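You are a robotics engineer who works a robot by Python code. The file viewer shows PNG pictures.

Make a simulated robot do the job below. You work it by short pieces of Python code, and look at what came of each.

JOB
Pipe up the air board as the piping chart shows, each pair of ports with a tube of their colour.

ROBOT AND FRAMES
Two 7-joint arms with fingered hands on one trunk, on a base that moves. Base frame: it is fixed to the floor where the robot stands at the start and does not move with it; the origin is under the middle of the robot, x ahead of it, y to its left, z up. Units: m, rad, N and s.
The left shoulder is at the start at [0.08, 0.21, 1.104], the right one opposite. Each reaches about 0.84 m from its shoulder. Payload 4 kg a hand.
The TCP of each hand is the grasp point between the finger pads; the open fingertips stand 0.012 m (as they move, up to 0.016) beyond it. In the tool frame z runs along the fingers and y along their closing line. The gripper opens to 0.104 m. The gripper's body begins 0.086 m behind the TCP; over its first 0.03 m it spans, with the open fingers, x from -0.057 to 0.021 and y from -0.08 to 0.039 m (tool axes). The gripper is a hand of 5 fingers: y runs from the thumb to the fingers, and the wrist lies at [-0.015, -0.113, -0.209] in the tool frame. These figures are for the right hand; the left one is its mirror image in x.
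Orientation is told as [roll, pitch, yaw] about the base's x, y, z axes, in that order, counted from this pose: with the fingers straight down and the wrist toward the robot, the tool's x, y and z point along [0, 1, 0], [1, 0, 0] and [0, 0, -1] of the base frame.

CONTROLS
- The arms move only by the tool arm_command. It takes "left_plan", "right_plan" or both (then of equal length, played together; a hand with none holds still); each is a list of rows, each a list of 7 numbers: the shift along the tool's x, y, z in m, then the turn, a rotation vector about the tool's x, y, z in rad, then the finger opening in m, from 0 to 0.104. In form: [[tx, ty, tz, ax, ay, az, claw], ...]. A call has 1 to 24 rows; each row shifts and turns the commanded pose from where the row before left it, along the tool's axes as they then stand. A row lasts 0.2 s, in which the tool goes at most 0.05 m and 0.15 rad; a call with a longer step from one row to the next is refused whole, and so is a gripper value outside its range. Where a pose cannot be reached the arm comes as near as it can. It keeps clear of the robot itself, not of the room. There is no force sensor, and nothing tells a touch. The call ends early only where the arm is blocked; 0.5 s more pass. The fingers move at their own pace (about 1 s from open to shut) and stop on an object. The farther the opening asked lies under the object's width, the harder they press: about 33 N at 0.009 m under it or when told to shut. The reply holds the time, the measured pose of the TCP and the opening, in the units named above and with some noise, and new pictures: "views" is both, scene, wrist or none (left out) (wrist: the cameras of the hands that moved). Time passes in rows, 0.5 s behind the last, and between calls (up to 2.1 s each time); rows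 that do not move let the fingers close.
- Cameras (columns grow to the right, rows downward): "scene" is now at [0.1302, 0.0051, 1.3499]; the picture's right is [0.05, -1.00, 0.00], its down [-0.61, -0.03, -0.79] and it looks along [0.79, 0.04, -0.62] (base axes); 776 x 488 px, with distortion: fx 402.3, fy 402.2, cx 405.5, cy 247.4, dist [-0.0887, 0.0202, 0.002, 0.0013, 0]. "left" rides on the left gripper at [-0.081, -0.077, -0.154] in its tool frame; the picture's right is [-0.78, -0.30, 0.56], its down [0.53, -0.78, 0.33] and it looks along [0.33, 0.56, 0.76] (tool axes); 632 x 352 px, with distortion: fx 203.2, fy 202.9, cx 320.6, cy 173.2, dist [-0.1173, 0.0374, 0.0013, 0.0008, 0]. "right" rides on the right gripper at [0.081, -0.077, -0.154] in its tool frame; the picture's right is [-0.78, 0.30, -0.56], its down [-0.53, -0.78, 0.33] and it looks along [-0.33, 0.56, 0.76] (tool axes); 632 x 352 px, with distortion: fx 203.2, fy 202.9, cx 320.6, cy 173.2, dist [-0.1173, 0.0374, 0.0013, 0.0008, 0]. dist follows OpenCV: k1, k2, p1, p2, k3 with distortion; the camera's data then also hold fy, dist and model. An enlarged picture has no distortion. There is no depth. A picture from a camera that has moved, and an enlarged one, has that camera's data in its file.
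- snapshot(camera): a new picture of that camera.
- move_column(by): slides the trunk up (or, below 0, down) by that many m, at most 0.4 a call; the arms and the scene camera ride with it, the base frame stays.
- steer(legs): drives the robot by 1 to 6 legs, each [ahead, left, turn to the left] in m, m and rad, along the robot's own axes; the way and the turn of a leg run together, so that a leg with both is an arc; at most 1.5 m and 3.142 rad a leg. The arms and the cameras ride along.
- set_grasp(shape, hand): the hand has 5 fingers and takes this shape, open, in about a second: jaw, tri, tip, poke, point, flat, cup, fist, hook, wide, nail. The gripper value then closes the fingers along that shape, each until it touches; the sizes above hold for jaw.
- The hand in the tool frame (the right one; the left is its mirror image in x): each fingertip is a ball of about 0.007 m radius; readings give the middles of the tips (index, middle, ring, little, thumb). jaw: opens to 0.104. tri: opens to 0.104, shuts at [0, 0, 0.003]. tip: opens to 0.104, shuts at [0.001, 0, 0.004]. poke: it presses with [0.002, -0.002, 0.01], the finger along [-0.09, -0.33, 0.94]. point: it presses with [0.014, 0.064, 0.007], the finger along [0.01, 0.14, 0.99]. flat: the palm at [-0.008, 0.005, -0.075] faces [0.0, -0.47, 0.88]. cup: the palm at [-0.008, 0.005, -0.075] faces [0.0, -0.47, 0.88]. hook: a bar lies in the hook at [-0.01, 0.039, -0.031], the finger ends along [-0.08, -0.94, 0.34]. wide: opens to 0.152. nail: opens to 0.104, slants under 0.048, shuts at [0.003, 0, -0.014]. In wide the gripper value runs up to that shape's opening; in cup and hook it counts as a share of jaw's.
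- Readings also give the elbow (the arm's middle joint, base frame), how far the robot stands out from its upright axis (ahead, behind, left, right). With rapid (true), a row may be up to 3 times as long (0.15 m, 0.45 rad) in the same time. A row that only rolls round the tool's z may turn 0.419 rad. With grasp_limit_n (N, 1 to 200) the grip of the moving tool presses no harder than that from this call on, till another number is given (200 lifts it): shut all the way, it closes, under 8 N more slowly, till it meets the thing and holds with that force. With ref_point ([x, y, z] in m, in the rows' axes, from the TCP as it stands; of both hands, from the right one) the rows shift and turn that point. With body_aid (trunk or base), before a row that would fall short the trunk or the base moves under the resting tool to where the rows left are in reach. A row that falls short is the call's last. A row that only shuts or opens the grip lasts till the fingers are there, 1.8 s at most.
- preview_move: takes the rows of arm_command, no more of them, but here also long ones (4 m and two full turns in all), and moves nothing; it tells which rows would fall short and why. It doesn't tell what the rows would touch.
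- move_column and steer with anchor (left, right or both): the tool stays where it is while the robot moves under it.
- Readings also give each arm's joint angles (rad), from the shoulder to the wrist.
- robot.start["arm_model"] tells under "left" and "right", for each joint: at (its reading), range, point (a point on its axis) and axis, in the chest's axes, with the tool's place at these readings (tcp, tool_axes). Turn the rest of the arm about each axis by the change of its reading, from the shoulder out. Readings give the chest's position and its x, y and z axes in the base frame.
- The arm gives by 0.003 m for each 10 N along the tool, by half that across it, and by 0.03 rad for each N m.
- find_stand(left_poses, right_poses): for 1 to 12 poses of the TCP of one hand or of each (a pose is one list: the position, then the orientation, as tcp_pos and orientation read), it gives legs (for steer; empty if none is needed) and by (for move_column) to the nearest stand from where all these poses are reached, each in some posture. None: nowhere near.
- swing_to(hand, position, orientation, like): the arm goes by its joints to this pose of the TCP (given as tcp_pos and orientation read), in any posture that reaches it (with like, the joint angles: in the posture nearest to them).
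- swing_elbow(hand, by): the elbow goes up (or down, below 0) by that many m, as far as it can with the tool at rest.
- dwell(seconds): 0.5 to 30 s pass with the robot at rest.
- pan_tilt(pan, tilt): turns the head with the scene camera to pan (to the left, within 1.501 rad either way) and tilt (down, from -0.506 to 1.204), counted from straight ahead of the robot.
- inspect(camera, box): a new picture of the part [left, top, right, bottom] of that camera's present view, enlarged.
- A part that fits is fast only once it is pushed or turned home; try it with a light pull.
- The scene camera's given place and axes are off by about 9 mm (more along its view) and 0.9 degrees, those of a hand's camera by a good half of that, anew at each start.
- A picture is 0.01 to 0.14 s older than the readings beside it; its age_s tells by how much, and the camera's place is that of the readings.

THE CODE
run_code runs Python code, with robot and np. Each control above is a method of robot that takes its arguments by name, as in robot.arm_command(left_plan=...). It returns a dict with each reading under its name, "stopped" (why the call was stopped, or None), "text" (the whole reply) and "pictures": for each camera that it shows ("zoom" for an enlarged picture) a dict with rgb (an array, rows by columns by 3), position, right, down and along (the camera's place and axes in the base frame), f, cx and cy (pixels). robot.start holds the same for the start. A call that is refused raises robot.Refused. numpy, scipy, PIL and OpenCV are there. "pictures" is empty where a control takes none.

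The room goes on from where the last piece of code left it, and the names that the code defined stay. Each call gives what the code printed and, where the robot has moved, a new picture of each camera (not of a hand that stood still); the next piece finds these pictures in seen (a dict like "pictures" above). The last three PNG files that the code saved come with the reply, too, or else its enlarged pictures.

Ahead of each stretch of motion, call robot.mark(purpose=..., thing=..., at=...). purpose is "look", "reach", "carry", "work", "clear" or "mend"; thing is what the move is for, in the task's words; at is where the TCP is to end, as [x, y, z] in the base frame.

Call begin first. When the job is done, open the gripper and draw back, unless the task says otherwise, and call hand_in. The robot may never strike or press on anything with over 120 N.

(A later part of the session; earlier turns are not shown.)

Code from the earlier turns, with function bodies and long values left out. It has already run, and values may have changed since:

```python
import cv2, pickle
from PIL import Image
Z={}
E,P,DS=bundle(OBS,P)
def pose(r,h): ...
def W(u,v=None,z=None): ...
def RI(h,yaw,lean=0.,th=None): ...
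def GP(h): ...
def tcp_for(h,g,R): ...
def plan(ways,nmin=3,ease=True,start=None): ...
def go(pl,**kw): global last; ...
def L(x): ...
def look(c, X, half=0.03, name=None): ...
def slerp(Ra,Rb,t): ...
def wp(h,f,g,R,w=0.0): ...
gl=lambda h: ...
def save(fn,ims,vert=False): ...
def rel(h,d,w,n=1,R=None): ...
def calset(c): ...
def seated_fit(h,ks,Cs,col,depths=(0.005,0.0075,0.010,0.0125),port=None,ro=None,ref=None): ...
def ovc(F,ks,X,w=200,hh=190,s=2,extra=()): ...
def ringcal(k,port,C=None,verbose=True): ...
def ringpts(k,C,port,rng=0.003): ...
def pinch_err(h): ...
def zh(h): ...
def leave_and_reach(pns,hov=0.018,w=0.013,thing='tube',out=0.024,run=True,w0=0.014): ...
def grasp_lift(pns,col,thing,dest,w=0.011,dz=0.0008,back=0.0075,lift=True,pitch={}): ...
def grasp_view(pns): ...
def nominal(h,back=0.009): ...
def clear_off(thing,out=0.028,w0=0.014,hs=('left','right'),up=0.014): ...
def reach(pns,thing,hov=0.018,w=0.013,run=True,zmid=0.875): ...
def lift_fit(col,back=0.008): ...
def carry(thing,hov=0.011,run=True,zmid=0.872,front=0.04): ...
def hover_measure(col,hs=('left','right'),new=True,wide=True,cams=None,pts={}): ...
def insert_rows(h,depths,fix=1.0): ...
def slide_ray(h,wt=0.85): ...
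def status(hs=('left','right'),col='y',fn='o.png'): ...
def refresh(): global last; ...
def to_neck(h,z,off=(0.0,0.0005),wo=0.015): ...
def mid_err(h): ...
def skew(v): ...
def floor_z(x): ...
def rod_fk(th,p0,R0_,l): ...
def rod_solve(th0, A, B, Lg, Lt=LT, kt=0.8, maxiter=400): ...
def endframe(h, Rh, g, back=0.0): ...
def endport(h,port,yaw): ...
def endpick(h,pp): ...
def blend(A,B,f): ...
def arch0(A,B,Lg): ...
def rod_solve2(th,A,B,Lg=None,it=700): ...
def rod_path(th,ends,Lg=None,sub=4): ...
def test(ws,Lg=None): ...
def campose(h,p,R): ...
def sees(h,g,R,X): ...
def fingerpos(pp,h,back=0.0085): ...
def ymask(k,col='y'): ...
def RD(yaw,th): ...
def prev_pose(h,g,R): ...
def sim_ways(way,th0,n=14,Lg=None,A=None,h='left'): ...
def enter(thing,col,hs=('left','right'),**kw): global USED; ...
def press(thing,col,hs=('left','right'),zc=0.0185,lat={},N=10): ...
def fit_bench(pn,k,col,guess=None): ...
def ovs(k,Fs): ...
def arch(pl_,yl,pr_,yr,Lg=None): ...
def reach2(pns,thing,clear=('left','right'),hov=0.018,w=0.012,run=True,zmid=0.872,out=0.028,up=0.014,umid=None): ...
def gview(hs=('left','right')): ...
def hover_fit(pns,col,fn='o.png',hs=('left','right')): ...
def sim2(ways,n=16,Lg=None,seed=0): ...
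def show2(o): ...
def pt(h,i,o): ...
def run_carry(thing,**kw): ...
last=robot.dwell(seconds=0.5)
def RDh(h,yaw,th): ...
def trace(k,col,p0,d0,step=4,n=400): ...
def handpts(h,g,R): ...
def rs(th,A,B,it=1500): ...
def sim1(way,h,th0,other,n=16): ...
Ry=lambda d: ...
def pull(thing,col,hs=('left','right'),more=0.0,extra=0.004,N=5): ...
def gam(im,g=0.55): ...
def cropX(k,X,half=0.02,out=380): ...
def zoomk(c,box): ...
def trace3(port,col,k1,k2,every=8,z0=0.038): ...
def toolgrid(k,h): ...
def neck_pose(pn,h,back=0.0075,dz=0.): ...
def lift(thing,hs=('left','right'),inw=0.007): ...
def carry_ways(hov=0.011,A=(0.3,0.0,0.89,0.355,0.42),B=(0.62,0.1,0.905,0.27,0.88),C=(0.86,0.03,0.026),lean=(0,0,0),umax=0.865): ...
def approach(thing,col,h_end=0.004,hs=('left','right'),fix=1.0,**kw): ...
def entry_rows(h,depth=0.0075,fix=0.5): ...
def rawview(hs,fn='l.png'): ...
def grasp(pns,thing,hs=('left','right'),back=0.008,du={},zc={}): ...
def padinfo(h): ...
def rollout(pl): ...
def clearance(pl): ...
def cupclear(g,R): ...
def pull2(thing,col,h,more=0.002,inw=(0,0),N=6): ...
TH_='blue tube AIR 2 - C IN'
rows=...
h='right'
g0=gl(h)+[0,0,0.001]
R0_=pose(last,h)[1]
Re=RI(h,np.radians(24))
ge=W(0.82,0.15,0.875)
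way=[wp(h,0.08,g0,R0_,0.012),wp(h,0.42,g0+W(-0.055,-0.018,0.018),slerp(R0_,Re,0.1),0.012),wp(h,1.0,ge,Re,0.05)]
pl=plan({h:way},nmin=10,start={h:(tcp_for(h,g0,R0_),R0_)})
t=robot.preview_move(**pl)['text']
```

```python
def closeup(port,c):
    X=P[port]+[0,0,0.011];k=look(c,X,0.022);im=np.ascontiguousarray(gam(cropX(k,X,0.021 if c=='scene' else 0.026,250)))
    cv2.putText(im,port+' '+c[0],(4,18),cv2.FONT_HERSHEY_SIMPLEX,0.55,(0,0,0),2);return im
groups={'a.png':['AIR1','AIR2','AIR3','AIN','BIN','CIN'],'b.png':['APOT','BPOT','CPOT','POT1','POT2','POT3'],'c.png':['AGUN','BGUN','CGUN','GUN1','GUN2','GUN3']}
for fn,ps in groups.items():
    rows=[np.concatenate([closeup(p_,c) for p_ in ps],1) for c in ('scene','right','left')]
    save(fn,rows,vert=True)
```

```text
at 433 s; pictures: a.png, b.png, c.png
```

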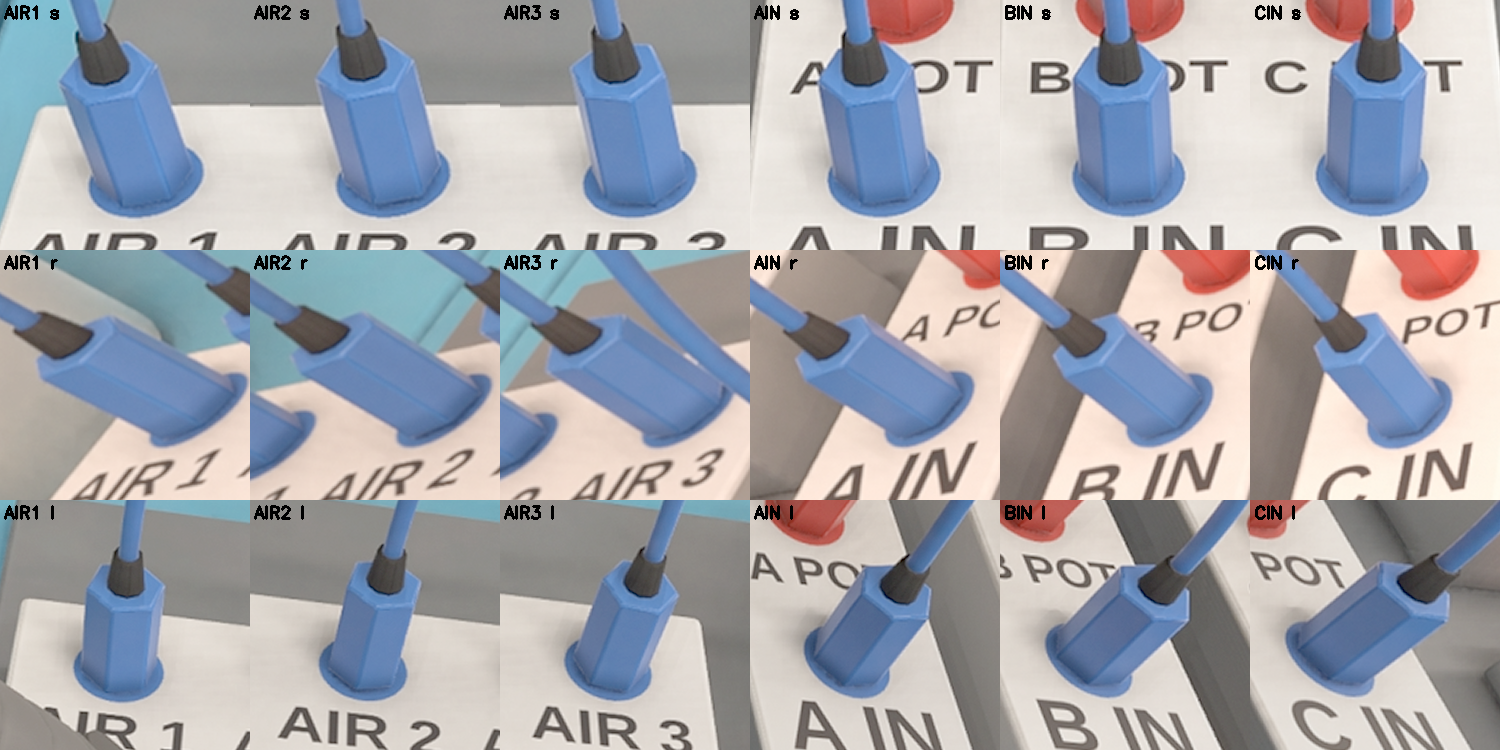

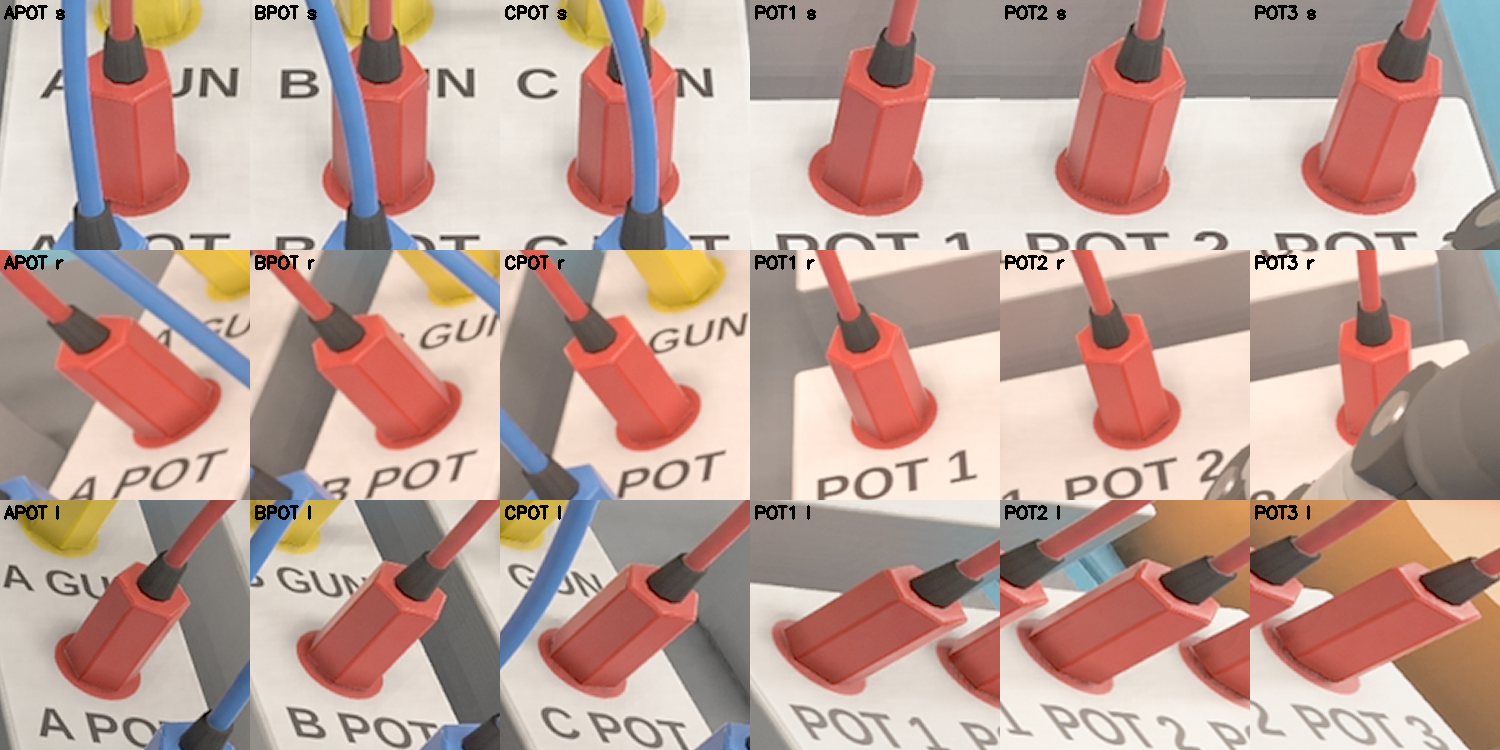

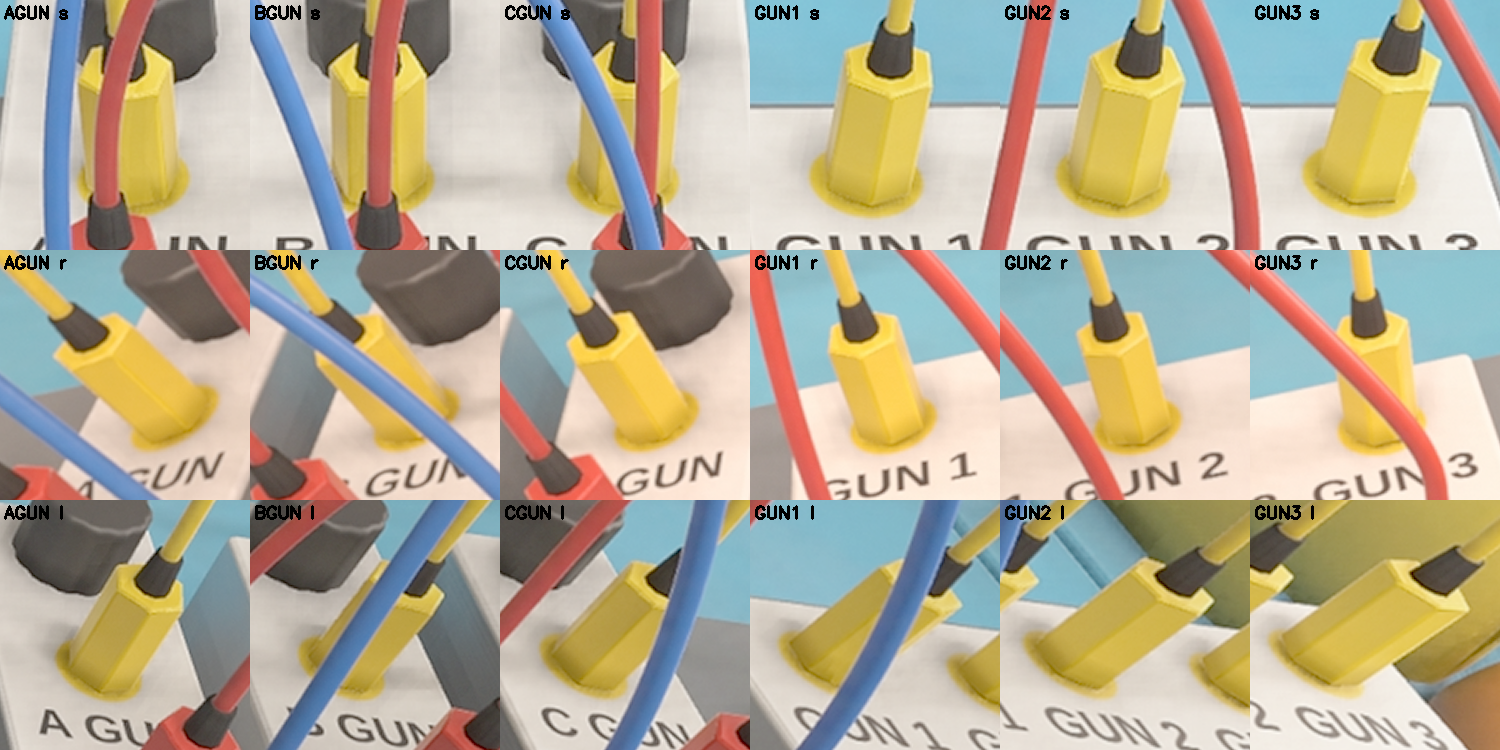

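```python
Image.fromarray(robot.start['pictures']['scene']['rgb']).resize((1552,976),Image.LANCZOS).save('a.png')
ks=[k for k in Z if not re.match(r'^[slr]_\d+$',k)] if 're' in globals() else [k for k in Z if not (k[1]=='_' and k[2:].isdigit())]
print(ks[:60])
```

```text
['s_r', 's_l', 's_m', 's2_a', 's2_b', 's2_c', 'l2_a', 'l2_b', 'l2_c', 'r2_a', 'r2_b', 'r2_c', 's3_l', 's3_r', 's3_m', 'l3_p', 'r3_p', 'r3_q', 'r3_f', 's3_h', 'l3_f']
at 433 s; pictures: a.png
```

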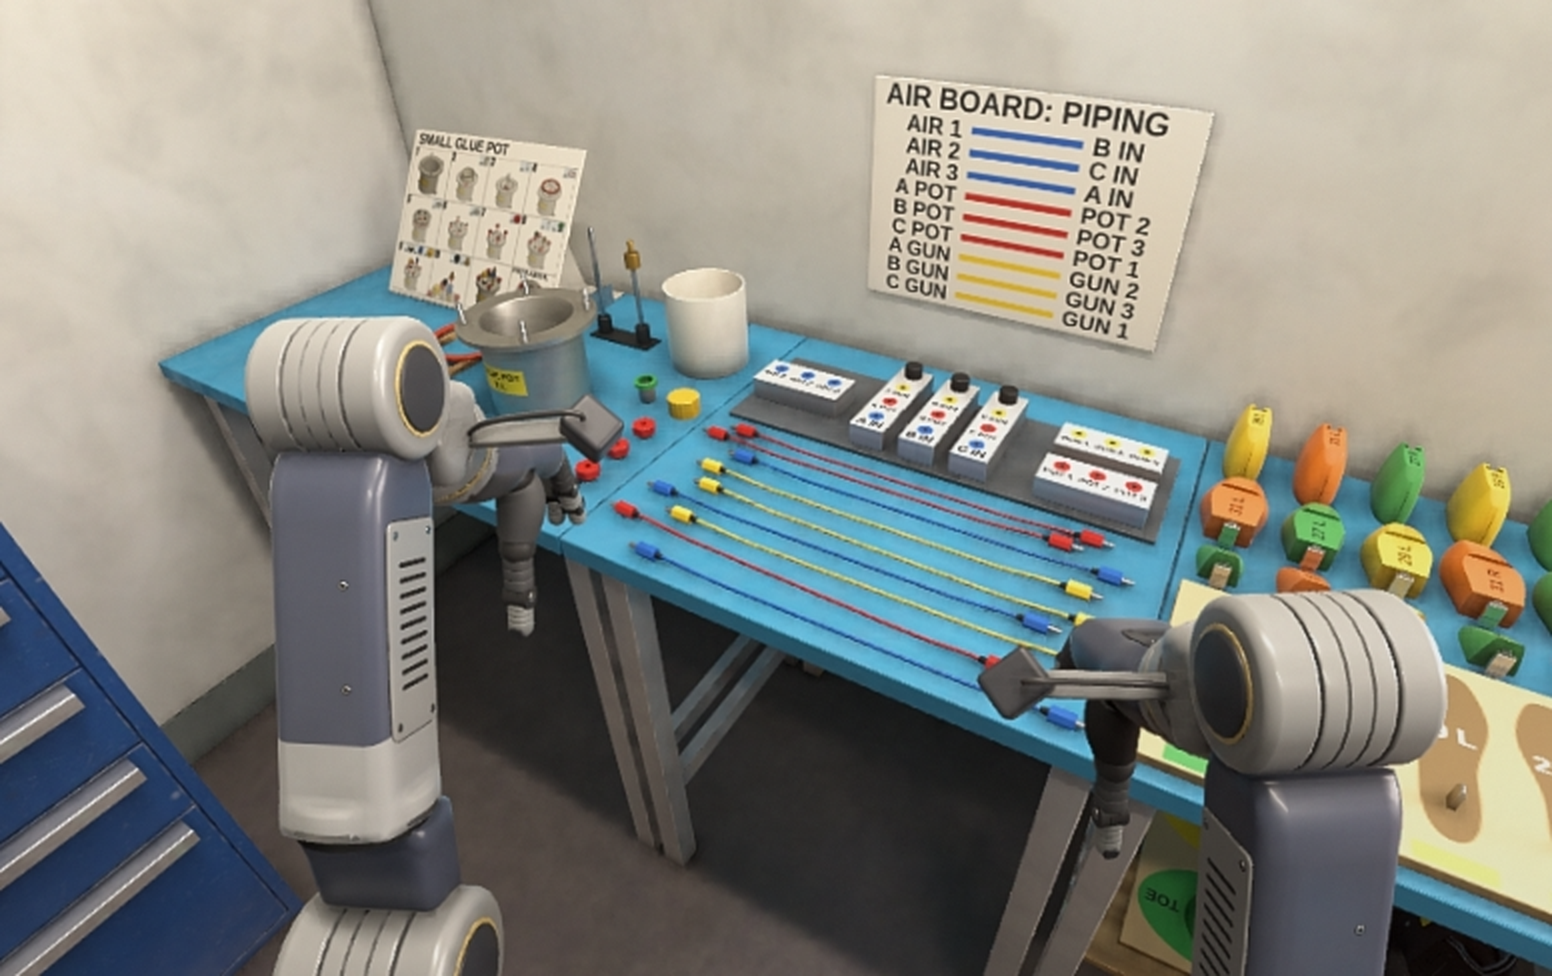

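Request:
hand_in()

```text
Handed in.
```

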